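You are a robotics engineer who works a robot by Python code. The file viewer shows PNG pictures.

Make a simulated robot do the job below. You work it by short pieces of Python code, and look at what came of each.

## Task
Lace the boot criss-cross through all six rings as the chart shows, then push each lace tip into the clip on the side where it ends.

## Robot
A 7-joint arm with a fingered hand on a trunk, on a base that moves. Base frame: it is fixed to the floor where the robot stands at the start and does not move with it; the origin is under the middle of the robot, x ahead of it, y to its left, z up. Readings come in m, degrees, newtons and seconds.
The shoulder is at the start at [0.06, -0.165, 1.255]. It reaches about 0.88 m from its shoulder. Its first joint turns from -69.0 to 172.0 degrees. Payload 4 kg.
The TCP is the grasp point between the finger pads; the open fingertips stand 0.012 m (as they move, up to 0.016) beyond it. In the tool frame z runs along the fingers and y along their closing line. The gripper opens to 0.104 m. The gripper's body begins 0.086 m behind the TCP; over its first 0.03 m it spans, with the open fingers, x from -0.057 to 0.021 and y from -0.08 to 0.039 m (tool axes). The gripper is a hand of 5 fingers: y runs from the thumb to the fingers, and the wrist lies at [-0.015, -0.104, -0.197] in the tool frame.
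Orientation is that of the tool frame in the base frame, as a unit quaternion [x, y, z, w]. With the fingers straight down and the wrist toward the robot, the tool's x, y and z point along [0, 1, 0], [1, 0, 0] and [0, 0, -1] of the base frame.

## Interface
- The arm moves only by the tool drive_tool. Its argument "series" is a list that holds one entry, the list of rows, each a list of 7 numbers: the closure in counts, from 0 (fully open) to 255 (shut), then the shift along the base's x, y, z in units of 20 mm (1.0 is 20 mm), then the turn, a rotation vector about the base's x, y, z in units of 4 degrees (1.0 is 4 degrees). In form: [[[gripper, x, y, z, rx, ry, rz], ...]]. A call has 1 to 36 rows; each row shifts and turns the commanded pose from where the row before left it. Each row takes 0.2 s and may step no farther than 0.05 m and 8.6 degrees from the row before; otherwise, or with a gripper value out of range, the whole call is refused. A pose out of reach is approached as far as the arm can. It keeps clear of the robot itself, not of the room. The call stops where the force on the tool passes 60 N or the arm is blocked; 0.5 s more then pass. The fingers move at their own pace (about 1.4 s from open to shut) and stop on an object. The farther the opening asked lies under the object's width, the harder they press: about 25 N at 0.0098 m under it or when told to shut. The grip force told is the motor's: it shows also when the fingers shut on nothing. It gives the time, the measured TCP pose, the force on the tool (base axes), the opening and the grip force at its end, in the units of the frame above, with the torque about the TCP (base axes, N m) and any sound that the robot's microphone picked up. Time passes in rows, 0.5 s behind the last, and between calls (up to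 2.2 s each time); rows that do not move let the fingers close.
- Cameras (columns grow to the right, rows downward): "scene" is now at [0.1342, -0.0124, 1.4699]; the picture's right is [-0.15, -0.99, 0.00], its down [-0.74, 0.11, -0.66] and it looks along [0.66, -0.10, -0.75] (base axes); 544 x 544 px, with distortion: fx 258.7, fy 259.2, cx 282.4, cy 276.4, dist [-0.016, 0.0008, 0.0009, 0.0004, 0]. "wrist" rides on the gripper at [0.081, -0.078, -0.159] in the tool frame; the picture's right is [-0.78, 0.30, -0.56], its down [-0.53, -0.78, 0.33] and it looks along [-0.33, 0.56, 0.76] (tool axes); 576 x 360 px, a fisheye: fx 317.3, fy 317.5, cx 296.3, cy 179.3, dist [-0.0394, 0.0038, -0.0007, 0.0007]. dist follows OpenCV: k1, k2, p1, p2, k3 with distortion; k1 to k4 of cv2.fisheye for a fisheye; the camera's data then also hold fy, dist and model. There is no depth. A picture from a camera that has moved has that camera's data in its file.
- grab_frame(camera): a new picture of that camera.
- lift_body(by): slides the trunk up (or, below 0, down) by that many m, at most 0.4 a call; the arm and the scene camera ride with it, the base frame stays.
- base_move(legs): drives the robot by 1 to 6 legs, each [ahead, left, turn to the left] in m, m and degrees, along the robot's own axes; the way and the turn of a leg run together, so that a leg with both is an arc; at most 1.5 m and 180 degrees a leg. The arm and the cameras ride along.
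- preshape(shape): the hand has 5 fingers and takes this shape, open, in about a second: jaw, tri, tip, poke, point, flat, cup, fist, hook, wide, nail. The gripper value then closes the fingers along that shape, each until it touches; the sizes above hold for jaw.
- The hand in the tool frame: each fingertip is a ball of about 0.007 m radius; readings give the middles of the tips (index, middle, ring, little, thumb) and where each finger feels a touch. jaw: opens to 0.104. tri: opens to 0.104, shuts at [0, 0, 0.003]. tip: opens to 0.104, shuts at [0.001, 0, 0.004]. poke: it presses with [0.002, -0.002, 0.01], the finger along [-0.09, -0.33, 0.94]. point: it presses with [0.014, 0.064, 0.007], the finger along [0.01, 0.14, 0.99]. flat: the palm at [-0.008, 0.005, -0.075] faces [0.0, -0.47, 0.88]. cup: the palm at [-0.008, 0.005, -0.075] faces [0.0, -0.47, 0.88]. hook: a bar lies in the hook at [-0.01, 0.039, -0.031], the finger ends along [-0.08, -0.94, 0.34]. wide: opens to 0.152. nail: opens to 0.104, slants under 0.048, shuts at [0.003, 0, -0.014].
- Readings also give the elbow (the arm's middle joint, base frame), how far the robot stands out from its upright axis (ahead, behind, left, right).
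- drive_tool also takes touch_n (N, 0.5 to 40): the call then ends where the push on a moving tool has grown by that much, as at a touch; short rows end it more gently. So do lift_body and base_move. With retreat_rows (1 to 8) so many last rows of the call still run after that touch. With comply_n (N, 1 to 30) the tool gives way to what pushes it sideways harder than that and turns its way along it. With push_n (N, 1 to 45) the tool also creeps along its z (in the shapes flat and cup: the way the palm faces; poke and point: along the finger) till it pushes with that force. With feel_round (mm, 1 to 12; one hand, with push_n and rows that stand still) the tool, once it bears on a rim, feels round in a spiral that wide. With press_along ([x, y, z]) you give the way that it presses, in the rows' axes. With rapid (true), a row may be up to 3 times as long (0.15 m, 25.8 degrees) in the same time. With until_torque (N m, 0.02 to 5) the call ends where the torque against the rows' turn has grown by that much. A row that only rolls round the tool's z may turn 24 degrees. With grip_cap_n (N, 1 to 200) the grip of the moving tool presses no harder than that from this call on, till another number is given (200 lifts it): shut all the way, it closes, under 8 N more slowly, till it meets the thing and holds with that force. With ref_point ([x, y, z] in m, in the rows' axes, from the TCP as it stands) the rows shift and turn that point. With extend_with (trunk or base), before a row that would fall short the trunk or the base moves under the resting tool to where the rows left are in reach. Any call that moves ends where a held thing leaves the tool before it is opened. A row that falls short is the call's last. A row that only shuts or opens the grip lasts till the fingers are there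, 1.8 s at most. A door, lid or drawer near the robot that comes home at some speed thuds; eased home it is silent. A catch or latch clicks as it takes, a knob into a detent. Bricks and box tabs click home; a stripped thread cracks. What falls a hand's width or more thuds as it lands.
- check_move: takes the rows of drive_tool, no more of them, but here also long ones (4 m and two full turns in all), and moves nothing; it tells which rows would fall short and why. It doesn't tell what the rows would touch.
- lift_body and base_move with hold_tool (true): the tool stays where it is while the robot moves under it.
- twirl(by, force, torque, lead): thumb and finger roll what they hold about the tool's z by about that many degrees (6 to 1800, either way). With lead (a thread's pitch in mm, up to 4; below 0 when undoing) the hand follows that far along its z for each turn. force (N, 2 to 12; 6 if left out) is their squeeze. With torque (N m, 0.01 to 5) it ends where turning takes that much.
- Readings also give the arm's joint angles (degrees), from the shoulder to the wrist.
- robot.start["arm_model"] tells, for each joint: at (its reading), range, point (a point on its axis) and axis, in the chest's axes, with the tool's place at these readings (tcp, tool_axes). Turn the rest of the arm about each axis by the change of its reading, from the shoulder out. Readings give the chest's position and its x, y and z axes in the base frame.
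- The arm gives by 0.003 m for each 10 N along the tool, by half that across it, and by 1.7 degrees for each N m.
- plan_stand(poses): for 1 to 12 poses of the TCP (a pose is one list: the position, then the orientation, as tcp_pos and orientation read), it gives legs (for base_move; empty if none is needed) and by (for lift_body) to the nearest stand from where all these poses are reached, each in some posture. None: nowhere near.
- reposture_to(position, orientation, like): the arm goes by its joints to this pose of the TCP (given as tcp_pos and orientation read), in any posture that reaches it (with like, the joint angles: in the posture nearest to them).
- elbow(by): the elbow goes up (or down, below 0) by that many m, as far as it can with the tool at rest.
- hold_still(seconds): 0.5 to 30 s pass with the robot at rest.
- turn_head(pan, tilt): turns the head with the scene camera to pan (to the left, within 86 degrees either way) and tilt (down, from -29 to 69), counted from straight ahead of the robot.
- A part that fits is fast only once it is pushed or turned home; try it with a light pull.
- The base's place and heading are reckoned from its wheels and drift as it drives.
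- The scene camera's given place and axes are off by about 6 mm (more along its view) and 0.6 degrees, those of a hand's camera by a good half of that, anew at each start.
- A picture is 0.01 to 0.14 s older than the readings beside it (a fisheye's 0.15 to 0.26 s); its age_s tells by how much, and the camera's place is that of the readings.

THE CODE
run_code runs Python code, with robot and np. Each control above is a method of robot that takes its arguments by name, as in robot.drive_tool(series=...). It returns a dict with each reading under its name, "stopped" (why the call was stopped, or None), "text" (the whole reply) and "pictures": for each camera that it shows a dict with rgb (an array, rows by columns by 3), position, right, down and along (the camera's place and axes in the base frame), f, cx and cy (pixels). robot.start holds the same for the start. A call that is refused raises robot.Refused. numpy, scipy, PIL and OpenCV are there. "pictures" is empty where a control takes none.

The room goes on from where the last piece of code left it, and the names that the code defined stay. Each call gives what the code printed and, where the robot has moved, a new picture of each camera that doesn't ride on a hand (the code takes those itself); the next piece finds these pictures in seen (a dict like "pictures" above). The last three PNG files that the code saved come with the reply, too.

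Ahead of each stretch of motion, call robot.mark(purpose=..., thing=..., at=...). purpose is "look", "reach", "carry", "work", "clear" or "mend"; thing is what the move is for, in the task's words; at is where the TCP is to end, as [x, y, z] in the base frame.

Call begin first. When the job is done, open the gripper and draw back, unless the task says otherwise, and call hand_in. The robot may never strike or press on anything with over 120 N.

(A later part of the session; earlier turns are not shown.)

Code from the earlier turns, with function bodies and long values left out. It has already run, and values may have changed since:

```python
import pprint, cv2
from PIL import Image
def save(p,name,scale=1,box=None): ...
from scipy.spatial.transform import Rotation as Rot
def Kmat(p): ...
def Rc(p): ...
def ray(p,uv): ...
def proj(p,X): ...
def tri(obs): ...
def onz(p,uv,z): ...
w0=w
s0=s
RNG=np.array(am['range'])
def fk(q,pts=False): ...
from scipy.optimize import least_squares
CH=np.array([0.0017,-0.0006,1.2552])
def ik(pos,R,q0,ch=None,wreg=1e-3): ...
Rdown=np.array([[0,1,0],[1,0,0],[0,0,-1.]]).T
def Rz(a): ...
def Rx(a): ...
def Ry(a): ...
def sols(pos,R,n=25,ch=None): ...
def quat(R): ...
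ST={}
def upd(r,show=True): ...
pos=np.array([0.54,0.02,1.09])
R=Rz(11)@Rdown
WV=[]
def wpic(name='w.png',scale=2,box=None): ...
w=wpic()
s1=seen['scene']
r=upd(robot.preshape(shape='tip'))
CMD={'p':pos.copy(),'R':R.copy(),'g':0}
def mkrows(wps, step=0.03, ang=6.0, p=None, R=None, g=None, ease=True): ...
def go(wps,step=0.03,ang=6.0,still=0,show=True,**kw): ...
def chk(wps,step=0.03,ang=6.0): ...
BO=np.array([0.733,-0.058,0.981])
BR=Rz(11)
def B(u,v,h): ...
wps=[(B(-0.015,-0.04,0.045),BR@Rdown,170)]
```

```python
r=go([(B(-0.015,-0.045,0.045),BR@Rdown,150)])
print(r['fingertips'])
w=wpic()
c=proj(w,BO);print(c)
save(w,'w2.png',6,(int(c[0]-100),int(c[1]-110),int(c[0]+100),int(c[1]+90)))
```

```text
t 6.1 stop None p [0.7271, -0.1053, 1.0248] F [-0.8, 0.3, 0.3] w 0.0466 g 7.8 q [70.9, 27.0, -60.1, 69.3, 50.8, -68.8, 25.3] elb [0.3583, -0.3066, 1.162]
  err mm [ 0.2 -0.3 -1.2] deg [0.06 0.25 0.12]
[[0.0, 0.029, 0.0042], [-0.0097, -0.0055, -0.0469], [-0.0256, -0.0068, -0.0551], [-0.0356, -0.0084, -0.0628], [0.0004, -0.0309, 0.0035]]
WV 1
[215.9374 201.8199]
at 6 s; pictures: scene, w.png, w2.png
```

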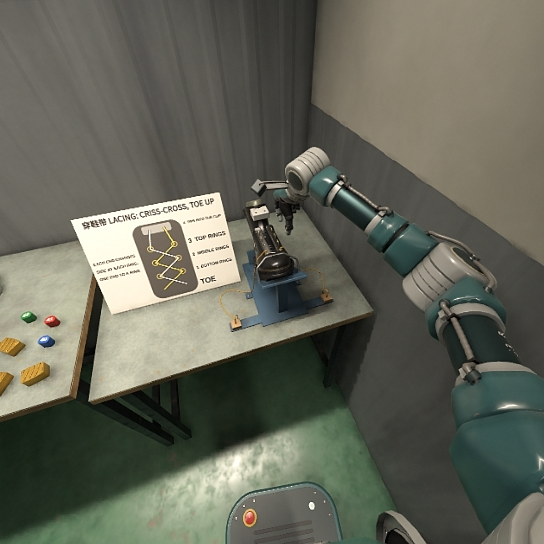

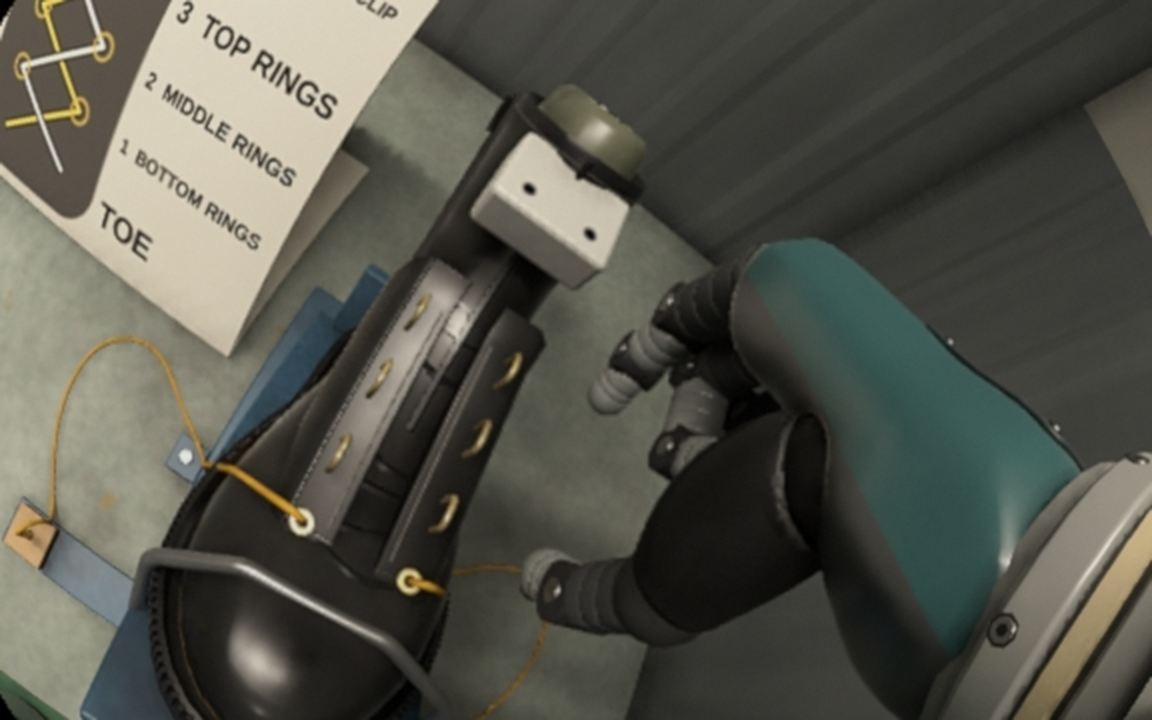

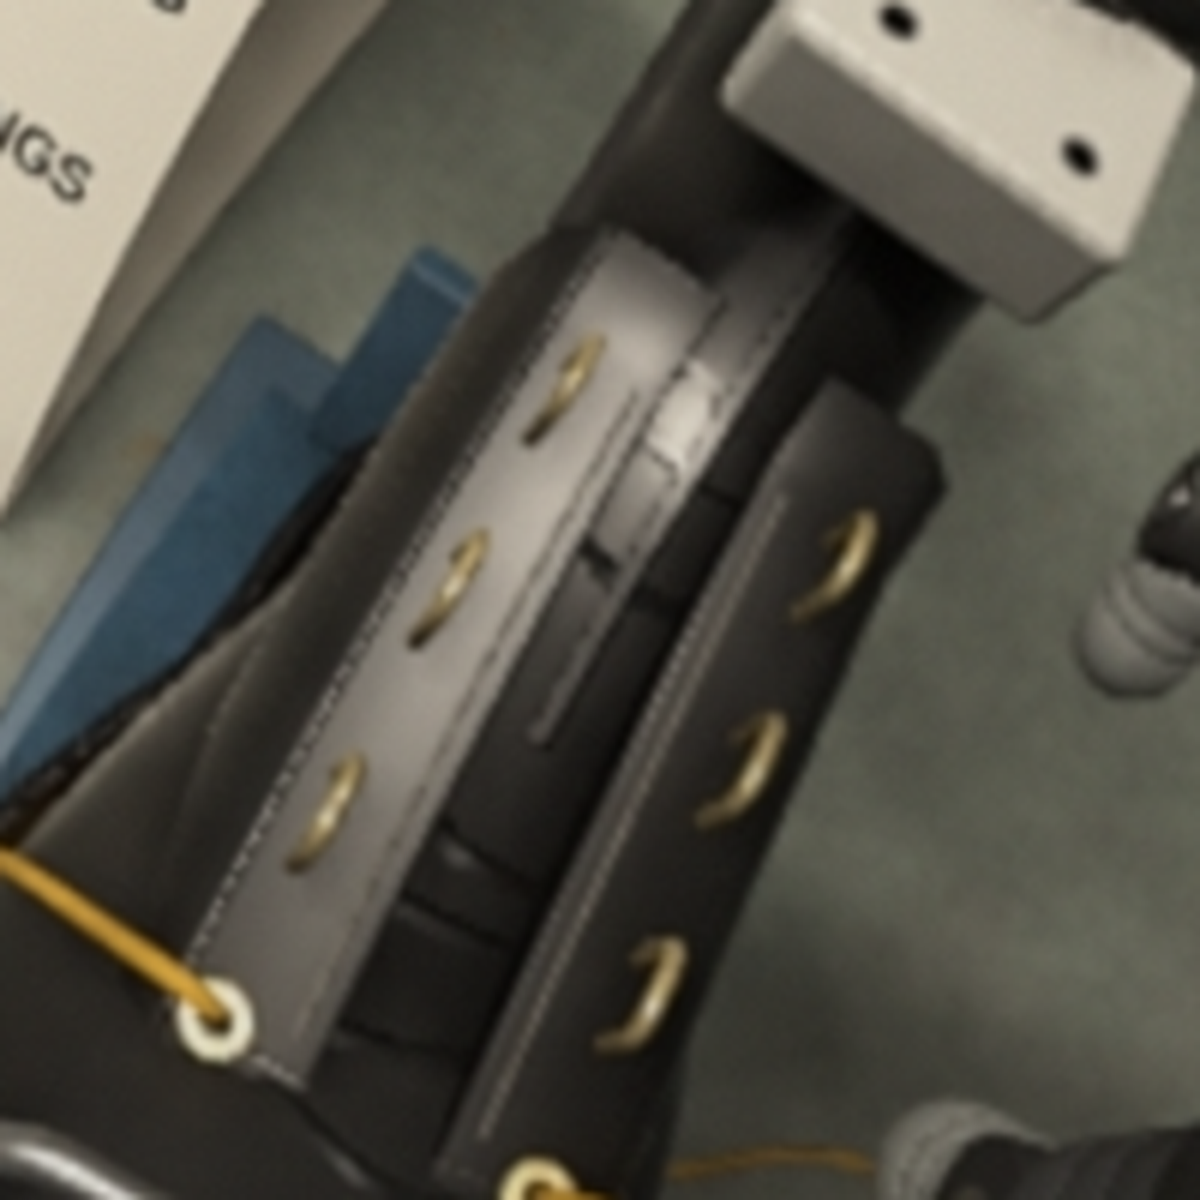

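```python
import time
def Rh(roll=0,pitch=0,yaw=0): # roll>0: fingers point to the boot's left; pitch>0: fingers point to the ankle
    return BR@Rx(roll)@Ry(-pitch)@Rz(yaw)@Rdown
Rb=Rh(-48)
tp=B(0,0,0)-Rb@np.array([0.065,0.0,-0.015])
print(tp,BR.T@(tp-BO))
chk([(tp,Rb,150)])
robot.mark(purpose='look',thing='the ring openings and the clip',at=tp.tolist())
r=go([(tp,Rb,150)])
w=wpic()
c=proj(w,BO);print(c)
save(w,'w2.png',6,(int(c[0]-100),int(c[1]-110),int(c[0]+100),int(c[1]+90)))
```

```text
[ 0.7434 -0.1116  1.0193] [-0.     -0.0546  0.0383]
8 every row is in reach
fingertips at the last pose, as now bent (base frame): [[0.773, -0.109, 1.017], [0.735, -0.084, 1.058], [0.733, -0.089, 1.075], [0.732, -0.091, 1.088], [0.714, -0.119, 1.018]]
t 8.2 stop None p [0.7445, -0.1112, 1.0195] F [-0.9, -0.3, 1.0] w 0.0419 g 0.1 q [77.7, 13.5, -83.9, 63.1, 19.8, -82.6, 27.0] elb [0.388, -0.2258, 1.1815]
  err mm [1.1 0.4 0.2] deg [-0.13 -0.1  -0.03]
WV 2
[211.2447 174.1305]
at 8 s; pictures: scene, w.png, w2.png
```

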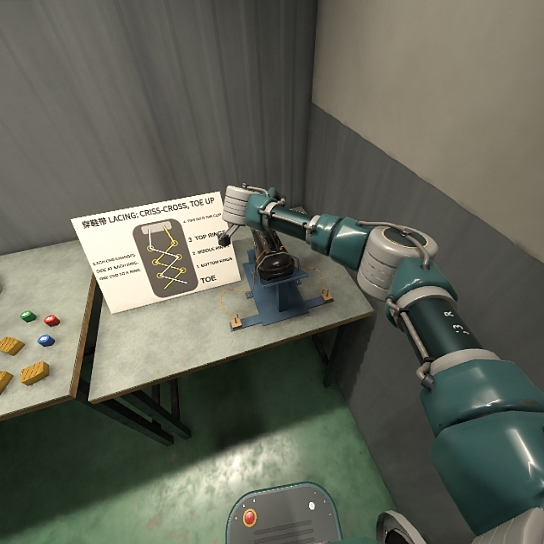

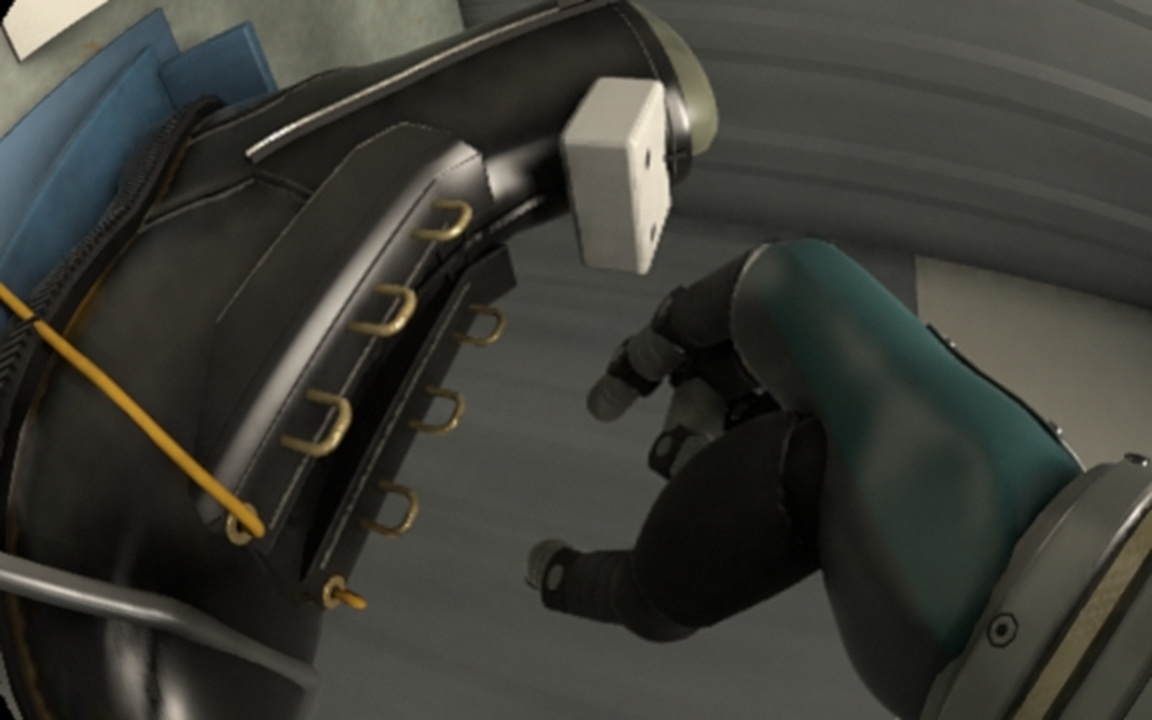

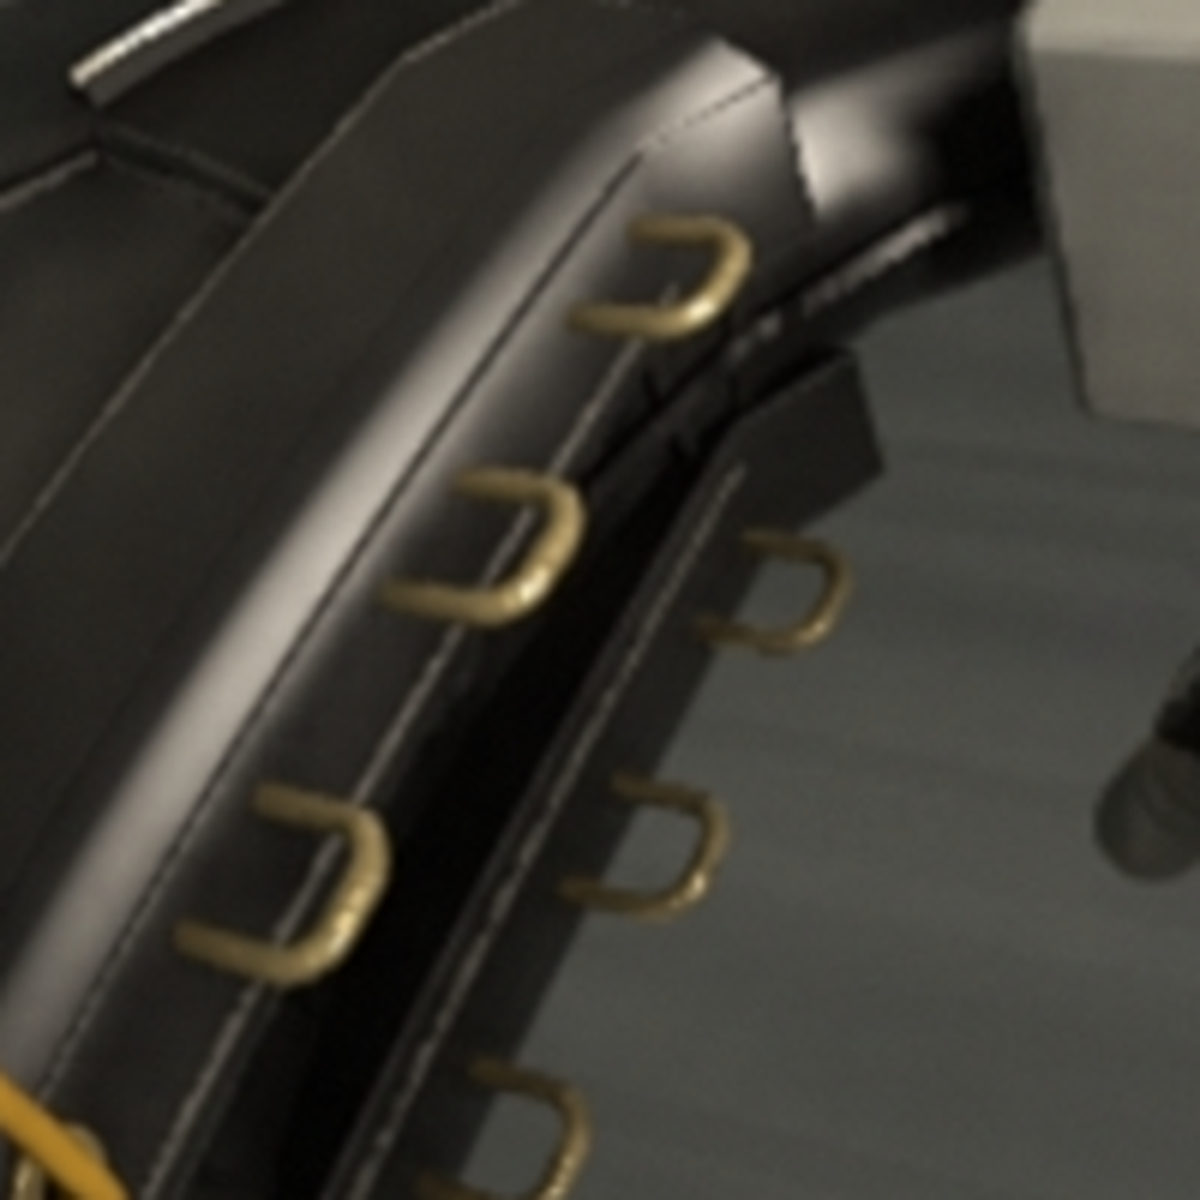

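```python
from PIL import ImageDraw
def zoom(p,box,sc,name,grid=10,gamma=0.75,marks=None,lines=None):
    x0,y0,x1,y1=[int(v) for v in box]
    im=(255*(p['rgb']/255.)**gamma).astype(np.uint8)
    M=np.array([[sc,0,(-x0+0.5)*sc-0.5],[0,sc,(-y0+0.5)*sc-0.5]])
    out=cv2.warpAffine(im,M,((x1-x0)*sc,(y1-y0)*sc),flags=cv2.INTER_CUBIC)
    I=Image.fromarray(out);d=ImageDraw.Draw(I)
    T=lambda u,v:((u-x0+0.5)*sc-0.5,(v-y0+0.5)*sc-0.5)
    if grid:
        for u in range((x0//grid+1)*grid,x1,grid):
            d.text((T(u,0)[0]-8,2),str(u),fill=(0,255,255))
            for v in range((y0//grid+1)*grid,y1,grid):
                a,b=T(u,v);d.line([(a-2,b),(a+2,b)],fill=(0,255,255));d.line([(a,b-2),(a,b+2)],fill=(0,255,255))
        for v in range((y0//grid+1)*grid,y1,grid): d.text((2,T(0,v)[1]-5),str(v),fill=(0,255,255))
    for m in (marks if marks is not None else []):
        a,b=T(*m);d.ellipse([a-3,b-3,a+3,b+3],outline=(255,0,0))
    for L in (lines if lines is not None else []):
        d.line([T(*m) for m in L],fill=(255,0,255),width=1)
    if name: I.save(name)
    return I
zoom(WV[1],(135,130,285,310),7,'a.png')
zoom(WV[2],(105,90,265,315),6,'b.png')
a=zoom(WV[1],(225,55,330,150),7,None);b=zoom(WV[2],(270,30,350,145),7,None)
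def hcat(ims,name):
    W=sum(i.width for i in ims);H=max(i.height for i in ims);O=Image.new('RGB',(W,H));x=0
    for i in ims: O.paste(i,(x,0));x+=i.width
    O.save(name)
hcat([a,b],'c.png')
```

```text
at 8 s; pictures: a.png, b.png, c.png
```

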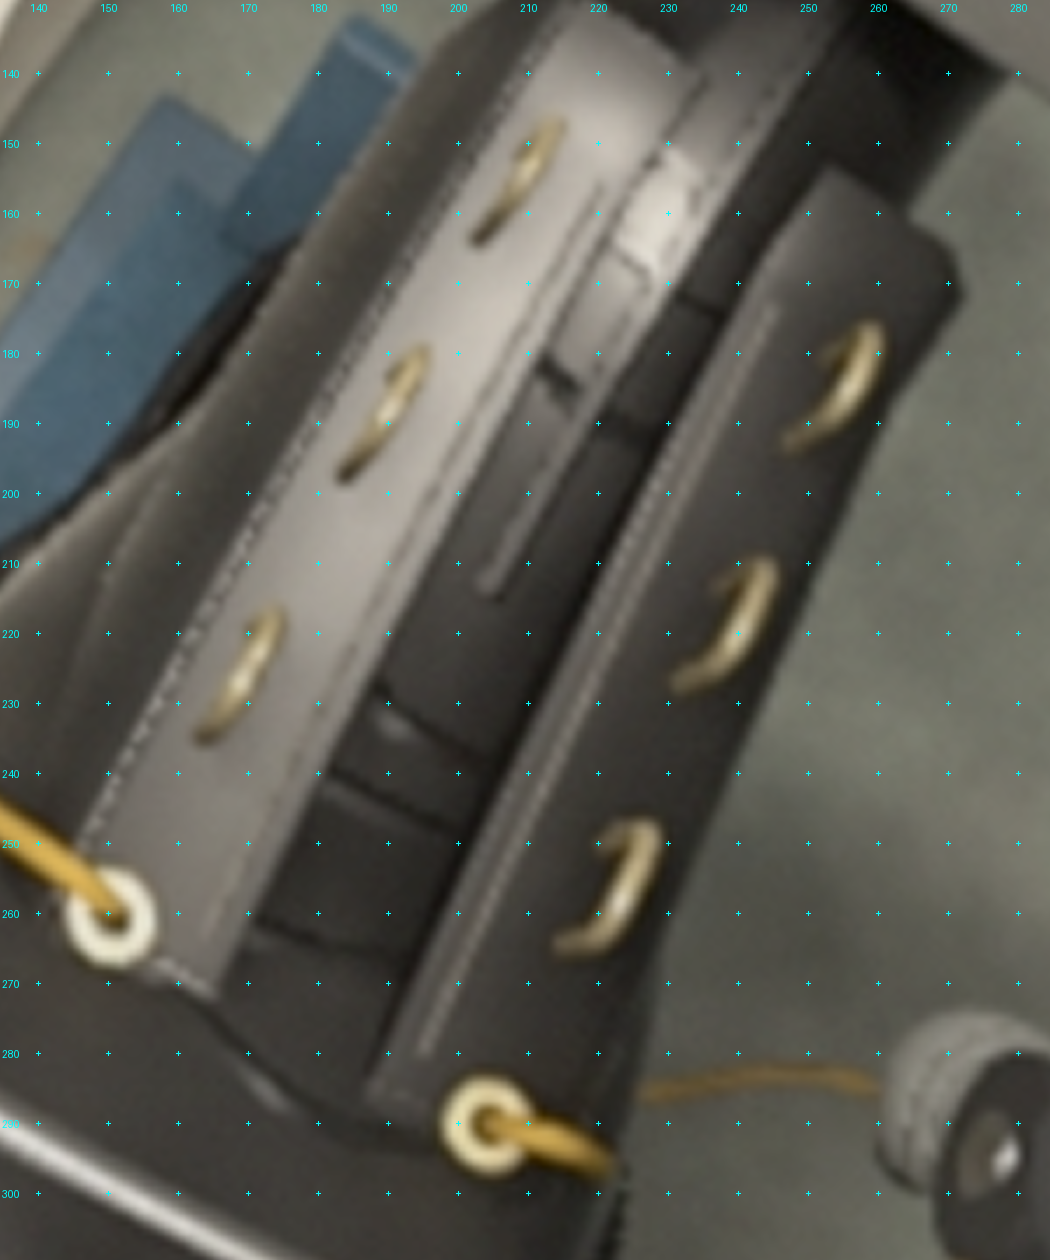

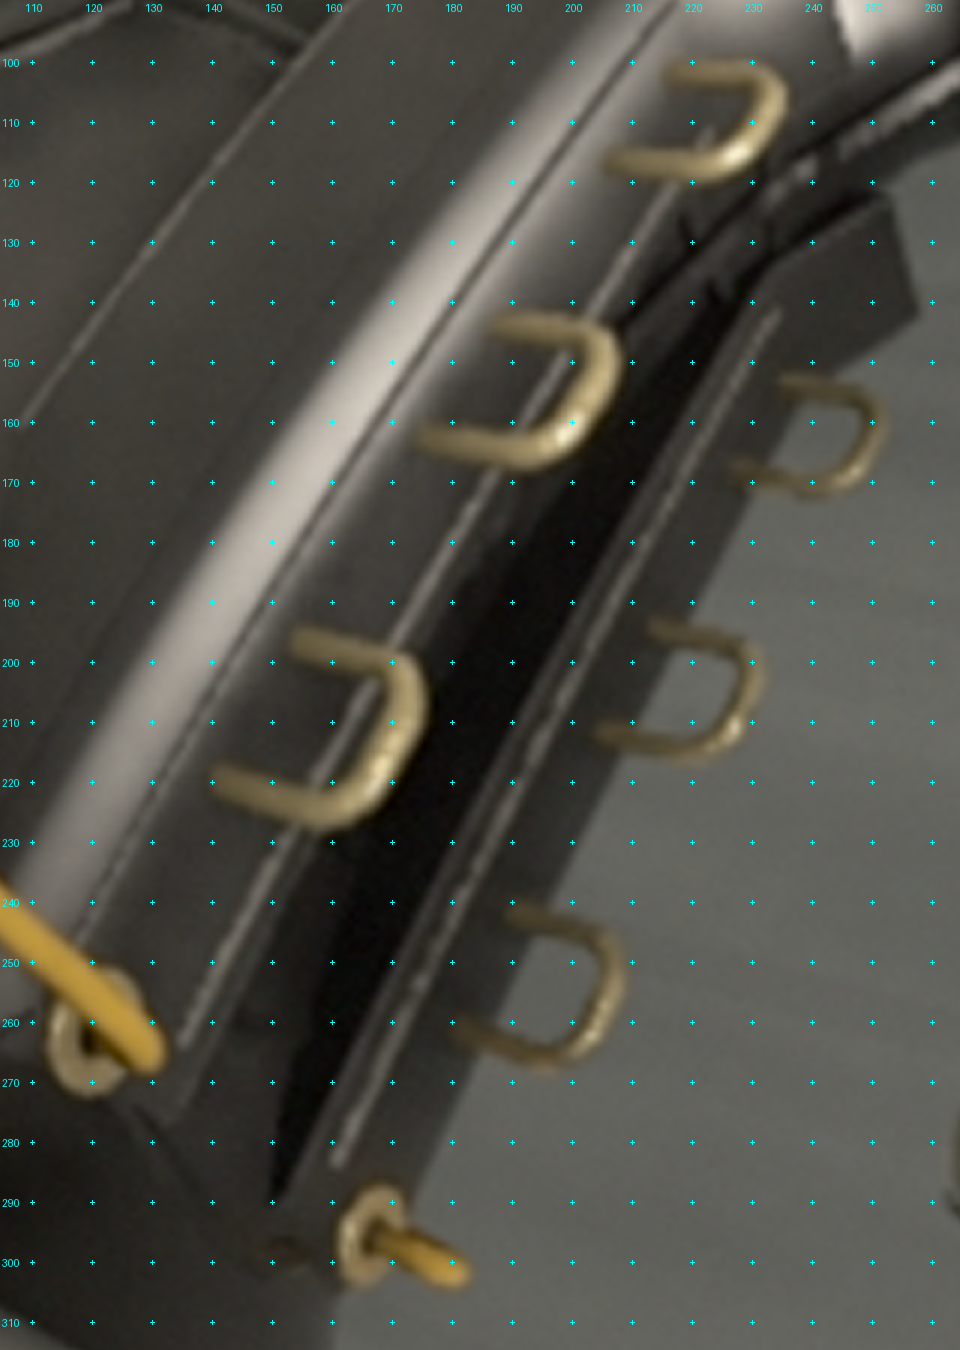

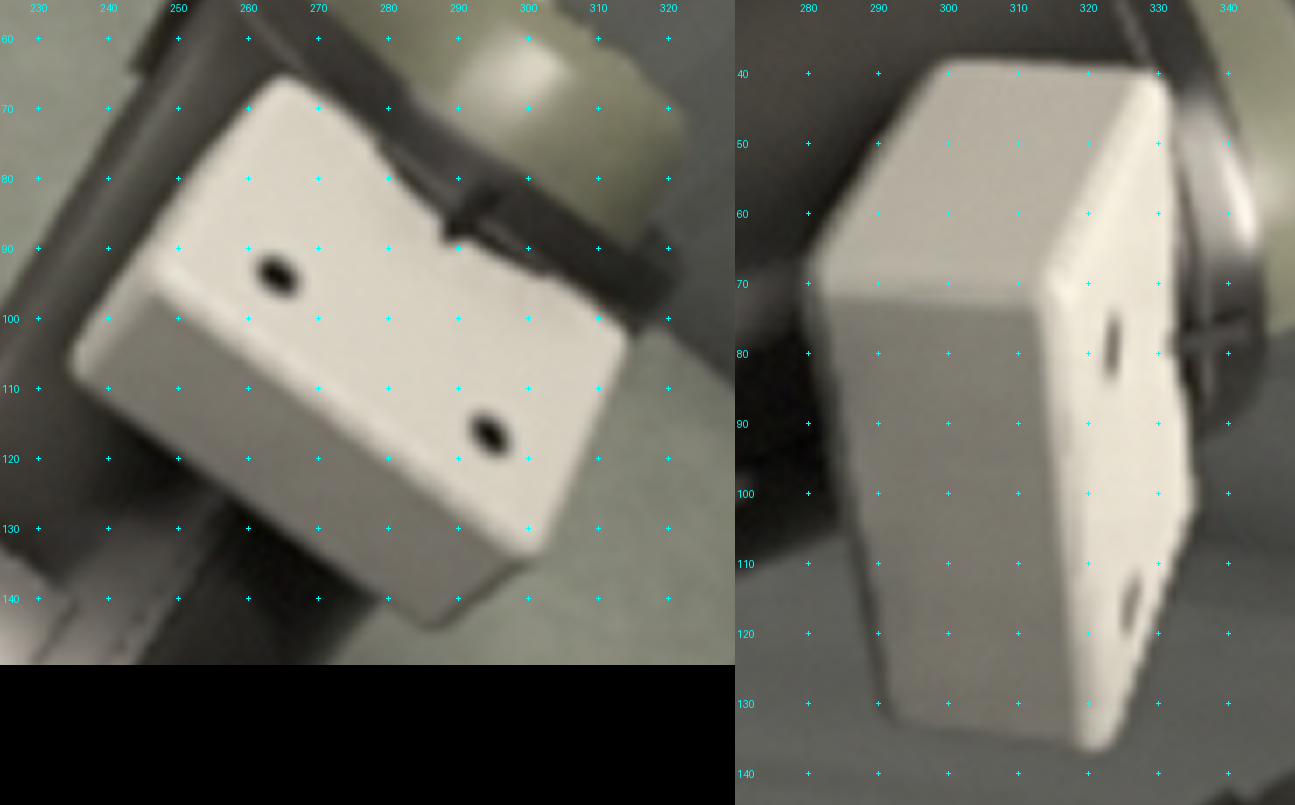

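```python
OBS={}
def ob(v,**k):
    for n,uv in k.items(): OBS.setdefault(n,{})[v]=np.array(uv,float)
w0['tcp']=np.array(robot.start['tcp_pos']);w0['R']=Rot.from_quat(robot.start['orientation']).as_matrix()
WV.append(w0) # index 3
ob(1,L3a=(202.8,163.8),L2a=(183.7,197.7),L1a=(163.6,235.0),R3a=(247.3,193.0),R2a=(231.2,227.5),R1a=(214.5,264.3),R3b=(253,180.3),R2b=(237.5,213.3),R1b=(221,250),EL=(150.5,260.7),ER=(204.3,290.2),CL=(264.2,94.0),CR=(294.5,116.7),
 L3t=(210.5,152.7),L2t=(191,186),L1t=(170.5,224),R3t=(257.3,183),R2t=(241.7,217),R1t=(224.7,255))
ob(2,L3a=(206,116.3),L2a=(175,162.5),L1a=(141,219),R3a=(227,167.5),R3b=(235,153),R2a=(204.5,211.3),R2b=(213,194),R1a=(181,260.7),R1b=(189.5,241),EL=(120.7,261.5),ER=(166.7,295.3),CL=(323.6,79),CR=(326.2,115.8),
 L3t=(231.5,111),L2t=(202.5,157),L1t=(170.5,214),R3t=(249.5,165),R2t=(229,207),R1t=(206,256))
for n,o in OBS.items():
    X,e=tri([(WV[v],uv) for v,uv in o.items()]);print(n,np.round(BR.T@(X-BO)*1000,1),e)
hcat([zoom(WV[0],(125,125,250,260),5,None),zoom(WV[1],(0,160,125,295),5,None)],'a.png')
hcat([zoom(WV[3],(270,90,345,180),8,None),zoom(WV[2],(0,0,75,90),8,None)],'b.png')
hcat([zoom(WV[1],(255,175,335,310),8,None),zoom(WV[2],(255,175,335,310),8,None)],'c.png')
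```

```text
L3a [22.2 20.8 -6.8] [array([-0.2,  1.8]), array([ 1.5, -2.1])]
L2a [-9.2 20.5 -7.2] [array([-0.5,  2.2]), array([ 1.9, -2.8])]
L1a [-40.7  20.7  -7.2] [array([-1. ,  2.6]), array([ 2.4, -3.6])]
R3a [ 21.5 -20.2  -6. ] [array([-0.4,  1.9]), array([ 1.4, -2. ])]
R2a [-10.3 -19.9  -5.6] [array([-0.6,  2.3]), array([ 1.7, -2.5])]
R1a [-41.4 -19.4  -4.9] [array([-1.1,  2.8]), array([ 2.2, -3.3])]
R3b [ 33.6 -20.   -5.8] [array([-0.3,  2.1]), array([ 1.5, -2.2])]
R2b [  1.9 -19.9  -5.8] [array([-0.6,  2.5]), array([ 1.9, -2.8])]
R1b [-29.5 -19.8  -5.7] [array([-0.9,  2.6]), array([ 2., -3.])]
EL [-61.3  21.1  -5.7] [array([-1.4,  2.8]), array([ 2.7, -4.1])]
ER [-61.5 -19.8  -4.3] [array([-1.4,  2.9]), array([ 2.2, -3.6])]
CL [70.1 14.1 42.9] [array([0. , 0.7]), array([ 0.5, -0.7])]
CR [ 69.1 -13.7  43.5] [array([-0. ,  0.9]), array([ 0.6, -0.8])]
L3t [26.8 21.2  6.1] [array([-0.1,  1.1]), array([ 0.9, -1.3])]
L2t [-4.1 21.1  5.9] [array([-0.4,  1.9]), array([ 1.7, -2.4])]
L1t [-34.9  21.    6.2] [array([-0.7,  2.2]), array([ 2., -3.])]
R3t [ 26.2 -20.3   7.1] [array([-0.3,  1.7]), array([ 1.3, -1.8])]
R2t [ -4.2 -20.2   7.1] [array([-0.5,  2. ]), array([ 1.4, -2.1])]
R1t [-34.8 -20.1   7.1] [array([-0.8,  2.3]), array([ 1.7, -2.6])]
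at 8 s; pictures: a.png, b.png, c.png
```

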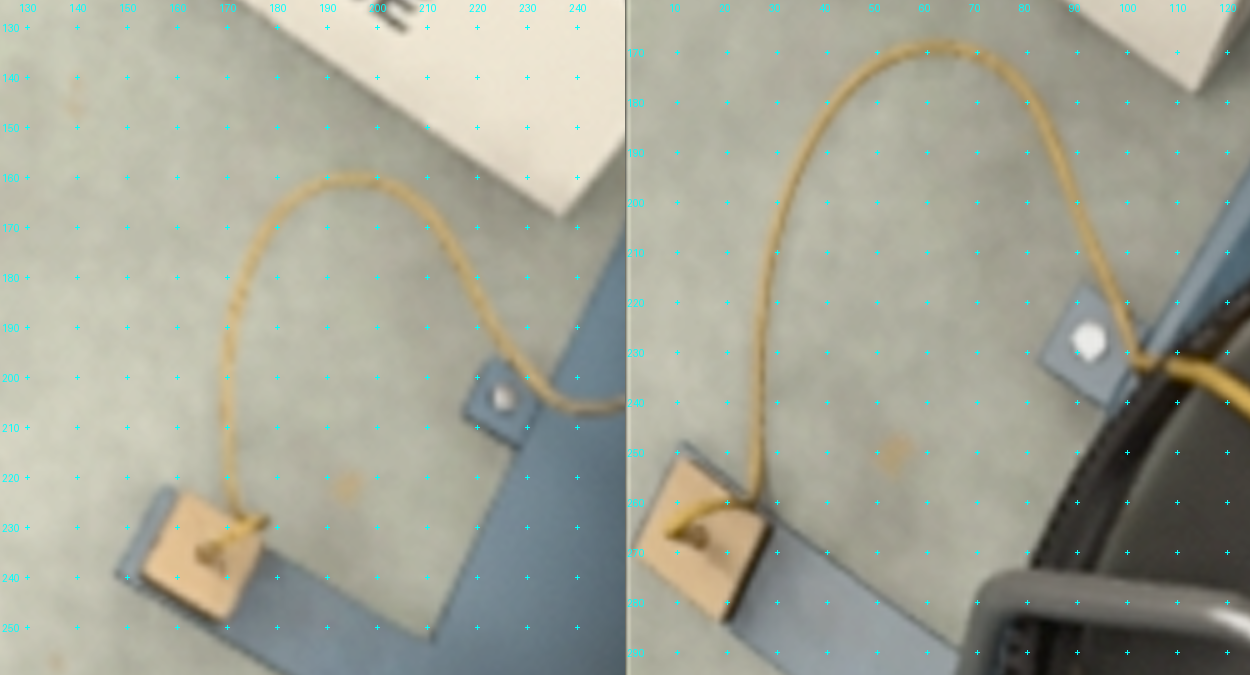

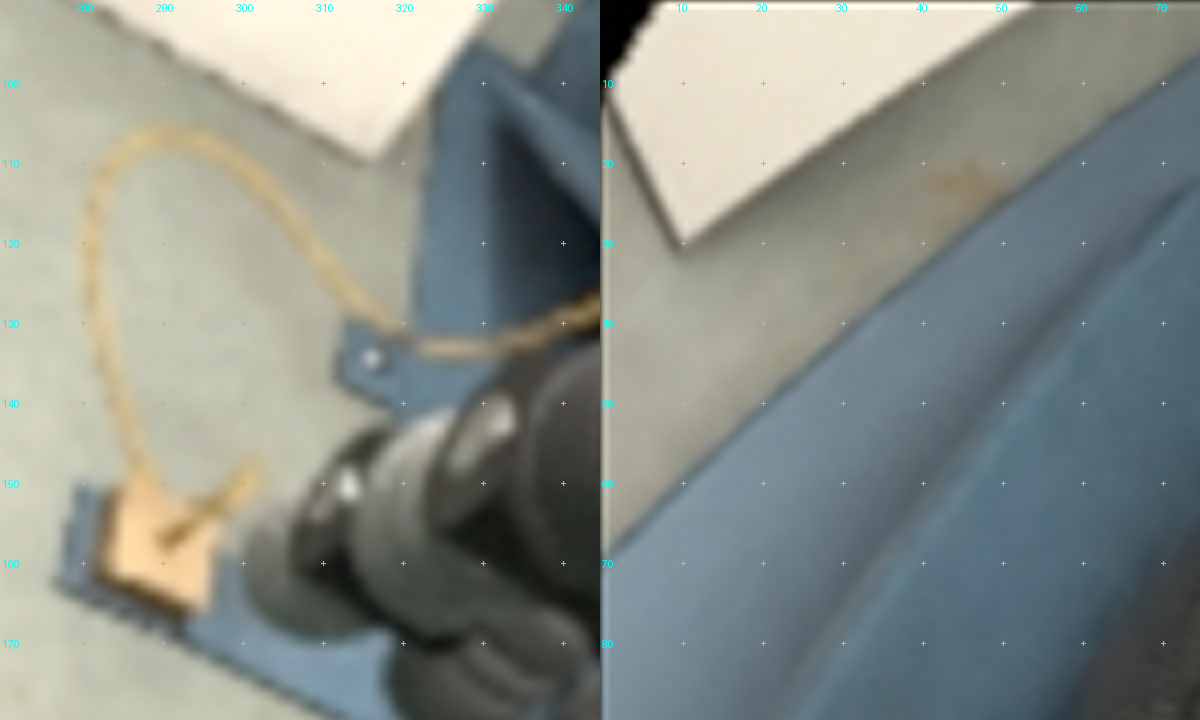

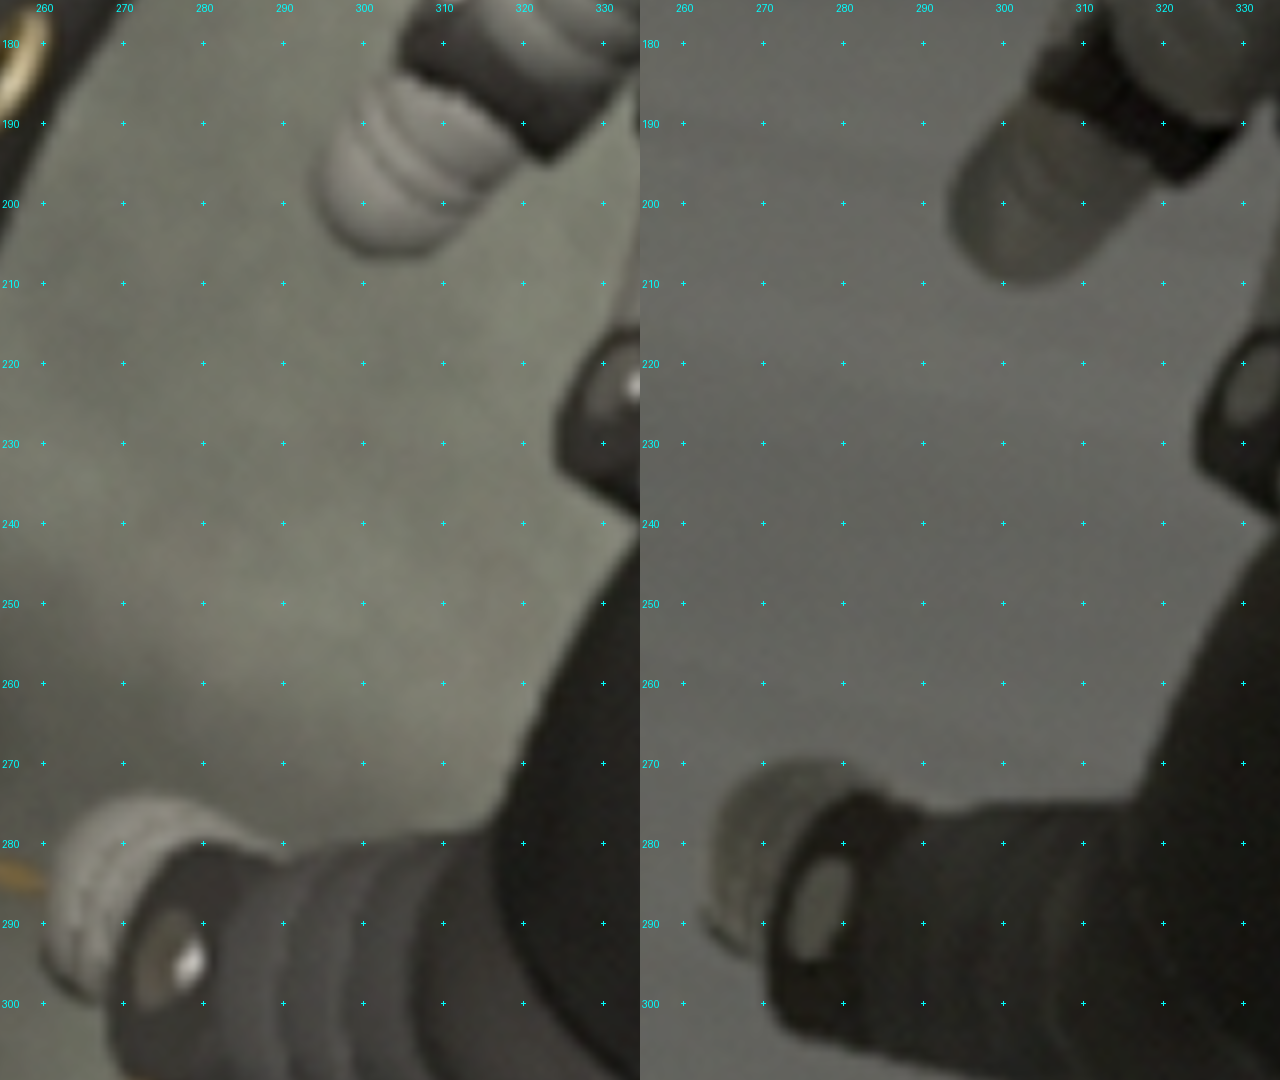

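```python
ob(0,chart=(236.8,167.5),screw=(225.0,204.0),spot=(194,221.7),hL=(167,236),hc1=(169,248.3),hc2=(152.8,238.5),plate=(147.5,239.5))
ob(1,chart=(113.8,177.7),screw=(92.3,227.8),spot=(53.3,250.3),hL=(14,267.3),hc1=(19,283.8),hc2=(0.8,269))
ob(3,chart=(316.3,109.7),screw=(316,134.5),hL=(290,157.3),hc1=(294.8,166),hc2=(282.3,161),plate=(276.2,162.3))
ob(2,chart=(9.8,30.5))
ob(0,EL=(331.0,208.5));
TIPOBS=[(1,0,(303.5,196.8)),(2,0,(303,200.3)),(1,4,(271,288.5)),(2,4,(273.5,283.3))]
HE=np.zeros(6)
def cam(p,he=None,d=None):
    he=HE if he is None else he
    R=Rc(p);o=np.array(p['position'])+R@he[:3];R=R@Rot.from_rotvec(he[3:]).as_matrix()
    if d is not None:
        Rd=Rot.from_rotvec(d[3:]).as_matrix();o=p['tcp']+Rd@(o-p['tcp'])+d[:3];R=Rd@R
    q=dict(p);q.update(position=o,right=R[:,0],down=R[:,1],along=R[:,2]);return q
def fproj(p,X):
    c=(np.atleast_2d(X)-p['position'])@np.array([p['right'],p['down'],p['along']]).T
    rr=np.hypot(c[:,0],c[:,1]);th=np.arctan2(rr,c[:,2]);k=p['dist']
    td=th*(1+k[0]*th**2+k[1]*th**4+k[2]*th**6+k[3]*th**8)
    return np.stack([p['cx']+p['f']*td*c[:,0]/rr,p['cy']+p['fy']*td*c[:,1]/rr],1)
PTS={};DV={}
def ba(show=True,sp=0.0003,sr=0.1):
    global HE
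    names=[n for n,o in OBS.items() if len(o)>=2];views=sorted({v for n in names for v in OBS[n]})
    X0=[tri([(cam(WV[v]),uv) for v,uv in OBS[n].items()])[0] for n in names]
    idx={v:[i for i,n in enumerate(names) if v in OBS[n]] for v in views}
    UV={v:np.array([OBS[names[i]][v] for i in idx[v]]) for v in views}
    def f(x):
        he=x[:6];D=x[6:6+6*len(views)].reshape(-1,6);X=x[6+6*len(views):].reshape(-1,3)
        r=[he[:3]/0.003,he[3:]/np.radians(0.4),(D[:,:3]/sp).ravel(),(D[:,3:]/np.radians(sr)).ravel()]
        for v,k,uv in TIPOBS:
            p=WV[v];r.append((fproj(cam(p,he),p['tcp']+p['R']@np.array(p['tips'][k]))[0]-uv)/1.0)
        for j,v in enumerate(views):
            r.append(((fproj(cam(WV[v],he,D[j]),X[idx[v]])-UV[v])/0.5).ravel())
        return np.concatenate(r)
    s=least_squares(f,np.r_[HE,np.zeros(6*len(views)),np.ravel(X0)],x_scale=1e-3,loss='soft_l1',f_scale=2)
    HE=s.x[:6];X=s.x[6+6*len(views):].reshape(-1,3);D=s.x[6:6+6*len(views)].reshape(-1,6)
    C=np.linalg.inv(s.jac.T@s.jac);sd=np.sqrt(np.diag(C))
    print('HE',HE[:3]*1000,np.degrees(HE[3:]),'sd',sd[:3]*1000,np.degrees(sd[3:6]),'rms',np.sqrt(np.mean(s.fun**2)))
    for j,v in enumerate(views):
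        DV[v]=D[j]
        if show: print(' view',v,np.round(D[j,:3]*1000,2),np.round(np.degrees(D[j,3:]),2))
    for i,n in enumerate(names):
        PTS[n]=X[i]
        if show: print(n,np.round(b(X[i]),1),'sd',np.round(sd[6+6*len(views)+3*i:][:3]*1000,1),'res',[np.round(np.linalg.norm(fproj(cam(WV[v],HE,DV[v]),X[i])[0]-uv),1) for v,uv in OBS[n].items()])
    if show:
        for v,k,uv in TIPOBS:
            p=WV[v];print('tip',v,k,fproj(cam(p),p['tcp']+p['R']@np.array(p['tips'][k]))[0]-uv)
def b(X): return (np.array(X)-BO)@BR*1000
ba()
```

```text
HE [-0.4785 -1.3955  2.8431] [-0.5716  0.316  -0.0177] sd [0.9537 0.8621 1.4853] [0.1915 0.235  0.2716] rms 1.072221317821989
 view 0 [ 0.02 -0.07 -0.  ] [-0.09 -0.01 -0.04]
 view 1 [-1.92  0.15  0.24] [-0.06  0.02  0.05]
 view 2 [ 1.06 -0.07 -0.28] [ 0.16 -0.01 -0.02]
 view 3 [ 0.03 -0.01  0.03] [-0.01 -0.04 -0.  ]
L3a [21.3 20.  -5.4] sd [1.  0.9 0.9] res [np.float64(0.3), np.float64(0.2)]
L2a [-9.3 19.7 -6.2] sd [0.9 0.9 0.8] res [np.float64(0.1), np.float64(0.1)]
L1a [-40.1  19.8  -6.8] sd [0.9 0.9 0.8] res [np.float64(0.3), np.float64(0.2)]
R3a [ 20.8 -20.7  -5.1] sd [1.1 0.8 0.8] res [np.float64(0.1), np.float64(0.1)]
R2a [-10.4 -20.5  -5. ] sd [0.9 0.8 0.8] res [np.float64(0.2), np.float64(0.1)]
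R1a [-41.1 -20.2  -4.7] sd [0.9 0.8 0.8] res [np.float64(0.8), np.float64(0.5)]
R3b [ 32.5 -20.5  -4.7] sd [1.1 0.8 0.9] res [np.float64(0.3), np.float64(0.2)]
R2b [  1.5 -20.5  -5.1] sd [1.  0.8 0.8] res [np.float64(0.6), np.float64(0.4)]
R1b [-29.3 -20.5  -5.3] sd [0.9 0.8 0.8] res [np.float64(0.6), np.float64(0.4)]
EL [-60.4  19.9  -5.7] sd [0.9 0.9 0.8] res [np.float64(0.7), np.float64(0.3), np.float64(0.5)]
ER [-60.9 -20.7  -4.4] sd [0.9 0.8 0.8] res [np.float64(1.0), np.float64(0.6)]
CL [68.1 13.5 43.3] sd [1.3 0.8 0.8] res [np.float64(0.7), np.float64(0.5)]
CR [ 67.3 -14.   43.8] sd [1.3 0.7 0.7] res [np.float64(0.6), np.float64(0.5)]
L3t [25.9 20.6  7.3] sd [1.1 0.9 0.8] res [np.float64(1.2), np.float64(0.6)]
L2t [-4.2 20.4  6.7] sd [0.9 0.9 0.8] res [np.float64(0.4), np.float64(0.3)]
L1t [-34.3  20.3   6.5] sd [0.9 0.9 0.8] res [np.float64(0.3), np.float64(0.2)]
R3t [ 25.4 -20.7   7.9] sd [1.1 0.7 0.8] res [np.float64(0.2), np.float64(0.1)]
R2t [ -4.3 -20.7   7.6] sd [0.9 0.7 0.7] res [np.float64(0.2), np.float64(0.1)]
R1t [-34.4 -20.6   7.3] sd [0.9 0.7 0.7] res [np.float64(0.0), np.float64(0.0)]
chart [  36.1   98.2 -203. ] sd [1.6 2.1 3. ] res [np.float64(1.3), np.float64(0.9), np.float64(0.2), np.float64(2.0)]
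screw [ -35.1   89.7 -204.5] sd [1.5 2.1 2.4] res [np.float64(0.2), np.float64(0.1), np.float64(0.2)]
spot [ -88.5  121.8 -209.3] sd [1.6 2.2 2.9] res [np.float64(0.2), np.float64(0.2)]
hL [-136.9  152.9 -188.1] sd [1.6 2.2 2.1] res [np.float64(0.7), np.float64(0.3), np.float64(0.6)]
hc1 [-150.4  139.6 -190.5] sd [1.7 2.2 2.1] res [np.float64(0.9), np.float64(0.4), np.float64(0.5)]
hc2 [-150.6  168.9 -190.5] sd [1.7 2.2 2.1] res [np.float64(0.2), np.float64(0.3), np.float64(0.6)]
plate [-153.   174.5 -203.2] sd [1.9 2.3 3.1] res [np.float64(0.3), np.float64(0.4)]
tip 1 0 [-1.368   5.8704]
tip 2 0 [-0.0197  0.3475]
tip 1 4 [ 1.5468 -1.9023]
tip 2 4 [ 1.4917 -0.045 ]
at 8 s; pictures: none, as the robot has not moved
```

```python
rr=robot.grab_frame(camera='wrist');print(rr['text'],rr['taken'])
p=rr['pictures']['wrist']
print({k:v for k,v in p.items() if k!='rgb'});print({k:v for k,v in WV[2].items() if k!='rgb'})
def shift(a,b_,box):
    x0,y0,x1,y1=box
    A=cv2.cvtColor(a['rgb'],cv2.COLOR_RGB2GRAY)[y0:y1,x0:x1].astype(np.float32);Bq=cv2.cvtColor(b_['rgb'],cv2.COLOR_RGB2GRAY)[y0:y1,x0:x1].astype(np.float32)
    M=np.eye(2,3,dtype=np.float32);cc,M=cv2.findTransformECC(A,Bq,M,cv2.MOTION_TRANSLATION);return cc,M[:,2]
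print(shift(WV[2],p,(105,90,265,315)),shift(WV[2],p,(270,30,350,145)))
for v in WV: print(v['R'].T@(v['position']-v['tcp']), v['R'].T@v['along'],v['R'].T@v['right'],v['age_s'])
```

```text
taken 
{'position': array([0.6343, 0.0446, 1.0645]), 'right': array([ 0.3094, -0.048 ,  0.9497]), 'down': array([-0.6493, -0.7403,  0.1741]), 'along': array([ 0.6948, -0.6705, -0.2603]), 'f': 317.3, 'cx': 296.3, 'cy': 179.3, 'fy': 317.5, 'dist': array([-0.0394,  0.0038, -0.0007,  0.0007]), 'model': 'fisheye', 'age_s': 0.24}
{'position': array([0.6343, 0.0446, 1.0645]), 'right': array([ 0.3094, -0.048 ,  0.9497]), 'down': array([-0.6493, -0.7403,  0.1741]), 'along': array([ 0.6948, -0.6705, -0.2603]), 'f': 317.3, 'cx': 296.3, 'cy': 179.3, 'fy': 317.5, 'dist': array([-0.0394,  0.0038, -0.0007,  0.0007]), 'model': 'fisheye', 'age_s': 0.24, 'tcp': array([ 0.7445, -0.1112,  1.0195]), 'R': array([[-0.126 ,  0.9817,  0.1426],
       [ 0.6552,  0.1903, -0.7311],
       [-0.7449,  0.0014, -0.6672]]), 'tips': [[0.0, 0.029, 0.0042], [-0.0097, -0.0055, -0.0469], [-0.0253, -0.0064, -0.0559], [-0.0356, -0.0084, -0.0628], [-0.0001, -0.0302, 0.0033]]}
(0.9999236117785282, array([ 0.0021, -0.0089], dtype=float32)) (0.9999794450150992, array([ 0.0038, -0.0077], dtype=float32))
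[ 0.0826 -0.077  -0.1576] [-0.3336  0.5559  0.7613] [-0.776   0.2966 -0.5566] 0.242
[ 0.0821 -0.077  -0.1592] [-0.3321  0.5558  0.7621] [-0.7772  0.2965 -0.555 ] 0.241
[ 0.0824 -0.0785 -0.1596] [-0.333   0.5542  0.763 ] [-0.7778  0.2959 -0.5544] 0.24
[ 0.0822 -0.0786 -0.1589] [-0.3339  0.5569  0.7604] [-0.776   0.2956 -0.5571] 0.233
at 8 s; pictures: none, as the robot has not moved
```

```python
def Ra(yaw,lean=0,pitch=0):
    # yaw 0: tool +x toward boot's left. lean>0: fingers point toward tool +x side (hand leans back). pitch>0: fingers point toward ankle
    return BR@Ry(-pitch)@Rz(yaw)@Rx(lean)@Rdown
def margin(q): return np.min(np.minimum(q-RNG[:,0],RNG[:,1]-q))
def best(pos,R,ch,n=14):
    S=sols(pos,R,n,ch)
    if not S: return None
    S=sorted(S,key=lambda q:-margin(q));return S
for dx,dz in [(0,0),(0.12,0),(0.2,0),(0.12,0.12),(0.2,0.12)]:
    ch=CH+[dx,0,dz];print('base',dx,dz)
    for name,pos,R in [('yaw0',B(0,0.01,0),Ra(0,25)),('yaw180',B(0,-0.01,0),Ra(180,25)),('yaw180 v',B(0.03,-0.03,0),Ra(180,0)),('yaw180 p20',B(0.03,-0.03,0),Ra(180,0,20)),('holdL',B(-0.137,0.153,-0.17),Ra(90,-55)),('holdR',B(-0.137,-0.153,-0.17),Ra(90,-55))]:
        S=best(pos,R,ch,8)
        print('  ',name,None if not S else [np.round(q).astype(int).tolist() for q in S[:2]])
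```

```text
base 0 0
   yaw0 [[81, 28, -93, 58, 98, -38, 22], [73, 27, -74, 58, 84, -46, 22]]
   yaw180 None
   yaw180 v None
   yaw180 p20 None
   holdL [[44, 30, -82, 87, 23, -12, -37], [44, 30, -81, 87, 25, -12, -39]]
   holdR [[35, 48, -55, 65, -44, 38, 21], [36, 49, -58, 65, -41, 38, 19]]
base 0.12 0
   yaw0 [[49, 37, -48, 94, 58, -61, 39], [108, 35, -136, 94, -100, 13, -112]]
   yaw180 None
   yaw180 v None
   yaw180 p20 [[93, 10, -111, 44, -67, 94, 20], [73, 8, -56, 44, 61, -114, -161]]
   holdL [[-13, -6, -12, 107, 41, -54, -126], [79, 19, -144, 107, -41, -48, 64]]
   holdR [[1, 10, 24, 91, -110, 82, 34], [75, 63, -132, 91, -133, -30, 132]]
base 0.2 0
   yaw0 [[85, 53, -102, 112, -123, 37, -108], [70, 53, -84, 112, 57, -45, 65]]
   yaw180 [[95, 1, -124, 54, -60, 110, 43], [90, 3, -113, 54, 110, -115, -134]]
   yaw180 v [[101, 1, -147, 45, -28, 100, 13], [85, 11, -97, 45, 108, -115, -154]]
   yaw180 p20 [[95, 24, -109, 75, -70, 89, 37], [69, 22, -64, 75, -103, 115, 38]]
   holdL [[9, 37, -67, 117, -7, -27, -33], [-5, 30, -49, 117, 14, -28, -66]]
   holdR [[26, 76, -78, 102, 15, 21, -33], [2, 72, -47, 102, -13, 21, -10]]
base 0.12 0.12
   yaw0 [[72, 40, -102, 84, -116, 23, -123], [67, 40, -94, 84, -117, 27, -128]]
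   yaw180 None
   yaw180 v None
   yaw180 p20 [[82, 3, -123, 30, -60, 84, 12], [72, 5, -79, 30, -103, 95, 14]]
   holdL [[13, 25, -63, 83, 23, -6, -65], [11, 24, -59, 83, 40, -7, -84]]
   holdR [[38, 52, -94, 65, 21, 35, -35], [19, 49, -58, 65, 160, -35, 169]]
base 0.2 0.12
   yaw0 [[31, 41, -50, 102, 45, -49, 43], [42, 46, -65, 102, -134, 42, -127]]
   yaw180 [[84, -10, -147, 37, -47, 98, 33], [70, -2, -96, 37, 82, -115, -141]]
   yaw180 v [[75, 3, -101, 28, -77, 107, 15], [70, 3, -81, 28, 83, -112, -165]]
   yaw180 p20 [[90, 17, -125, 67, -65, 73, 31], [53, 16, -54, 67, 57, -110, -152]]
   holdL [[3, 29, -63, 93, -24, -8, -23], [1, 28, -60, 93, -9, -7, -42]]
   holdR [[4, 55, -51, 78, -15, 30, -19], [-13, 33, -6, 78, 109, -49, -169]]
at 8 s; pictures: none, as the robot has not moved
```

```python
s2=robot.grab_frame(camera='scene')['pictures']['scene']
zoom(s2,(290,260,420,500),5,'a.png',gamma=0.5,grid=20)
zoom(s1,(215,250,345,340),10,'b.png')
ZT=BO[2]-0.207
for uv in [(374,310),(301,208),(90,401)]: print(uv,b(onz(s2,uv,ZT)))
for n in ['hL','hc1','hc2','screw','chart','CL','CR','EL','ER']: print(n,proj(s1,PTS[n]),proj(s2,PTS[n]))
```

```text
(374, 310) [-231.5733 -276.6531 -207.    ]
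(301, 208) [ 375.9284 -271.056  -207.    ]
(90, 401) [-231.3555  553.2559 -207.    ]
hL [235.3166 321.6182] [235.4023 321.3934]
hc1 [240.7499 324.4349] [240.8506 324.2192]
hc2 [231.2054 327.3313] [231.2804 327.1195]
screw [247.7729 294.2123] [247.8792 293.9311]
chart [240.3781 279.5037] [240.4624 279.1893]
CL [255.6327 210.3945] [255.8197 209.8592]
CR [264.5317 208.6122] [264.7442 208.0783]
EL [267.0744 250.8331] [267.2973 250.411 ]
ER [280.8231 247.3097] [281.0858 246.8858]
at 8 s; pictures: a.png, b.png
```

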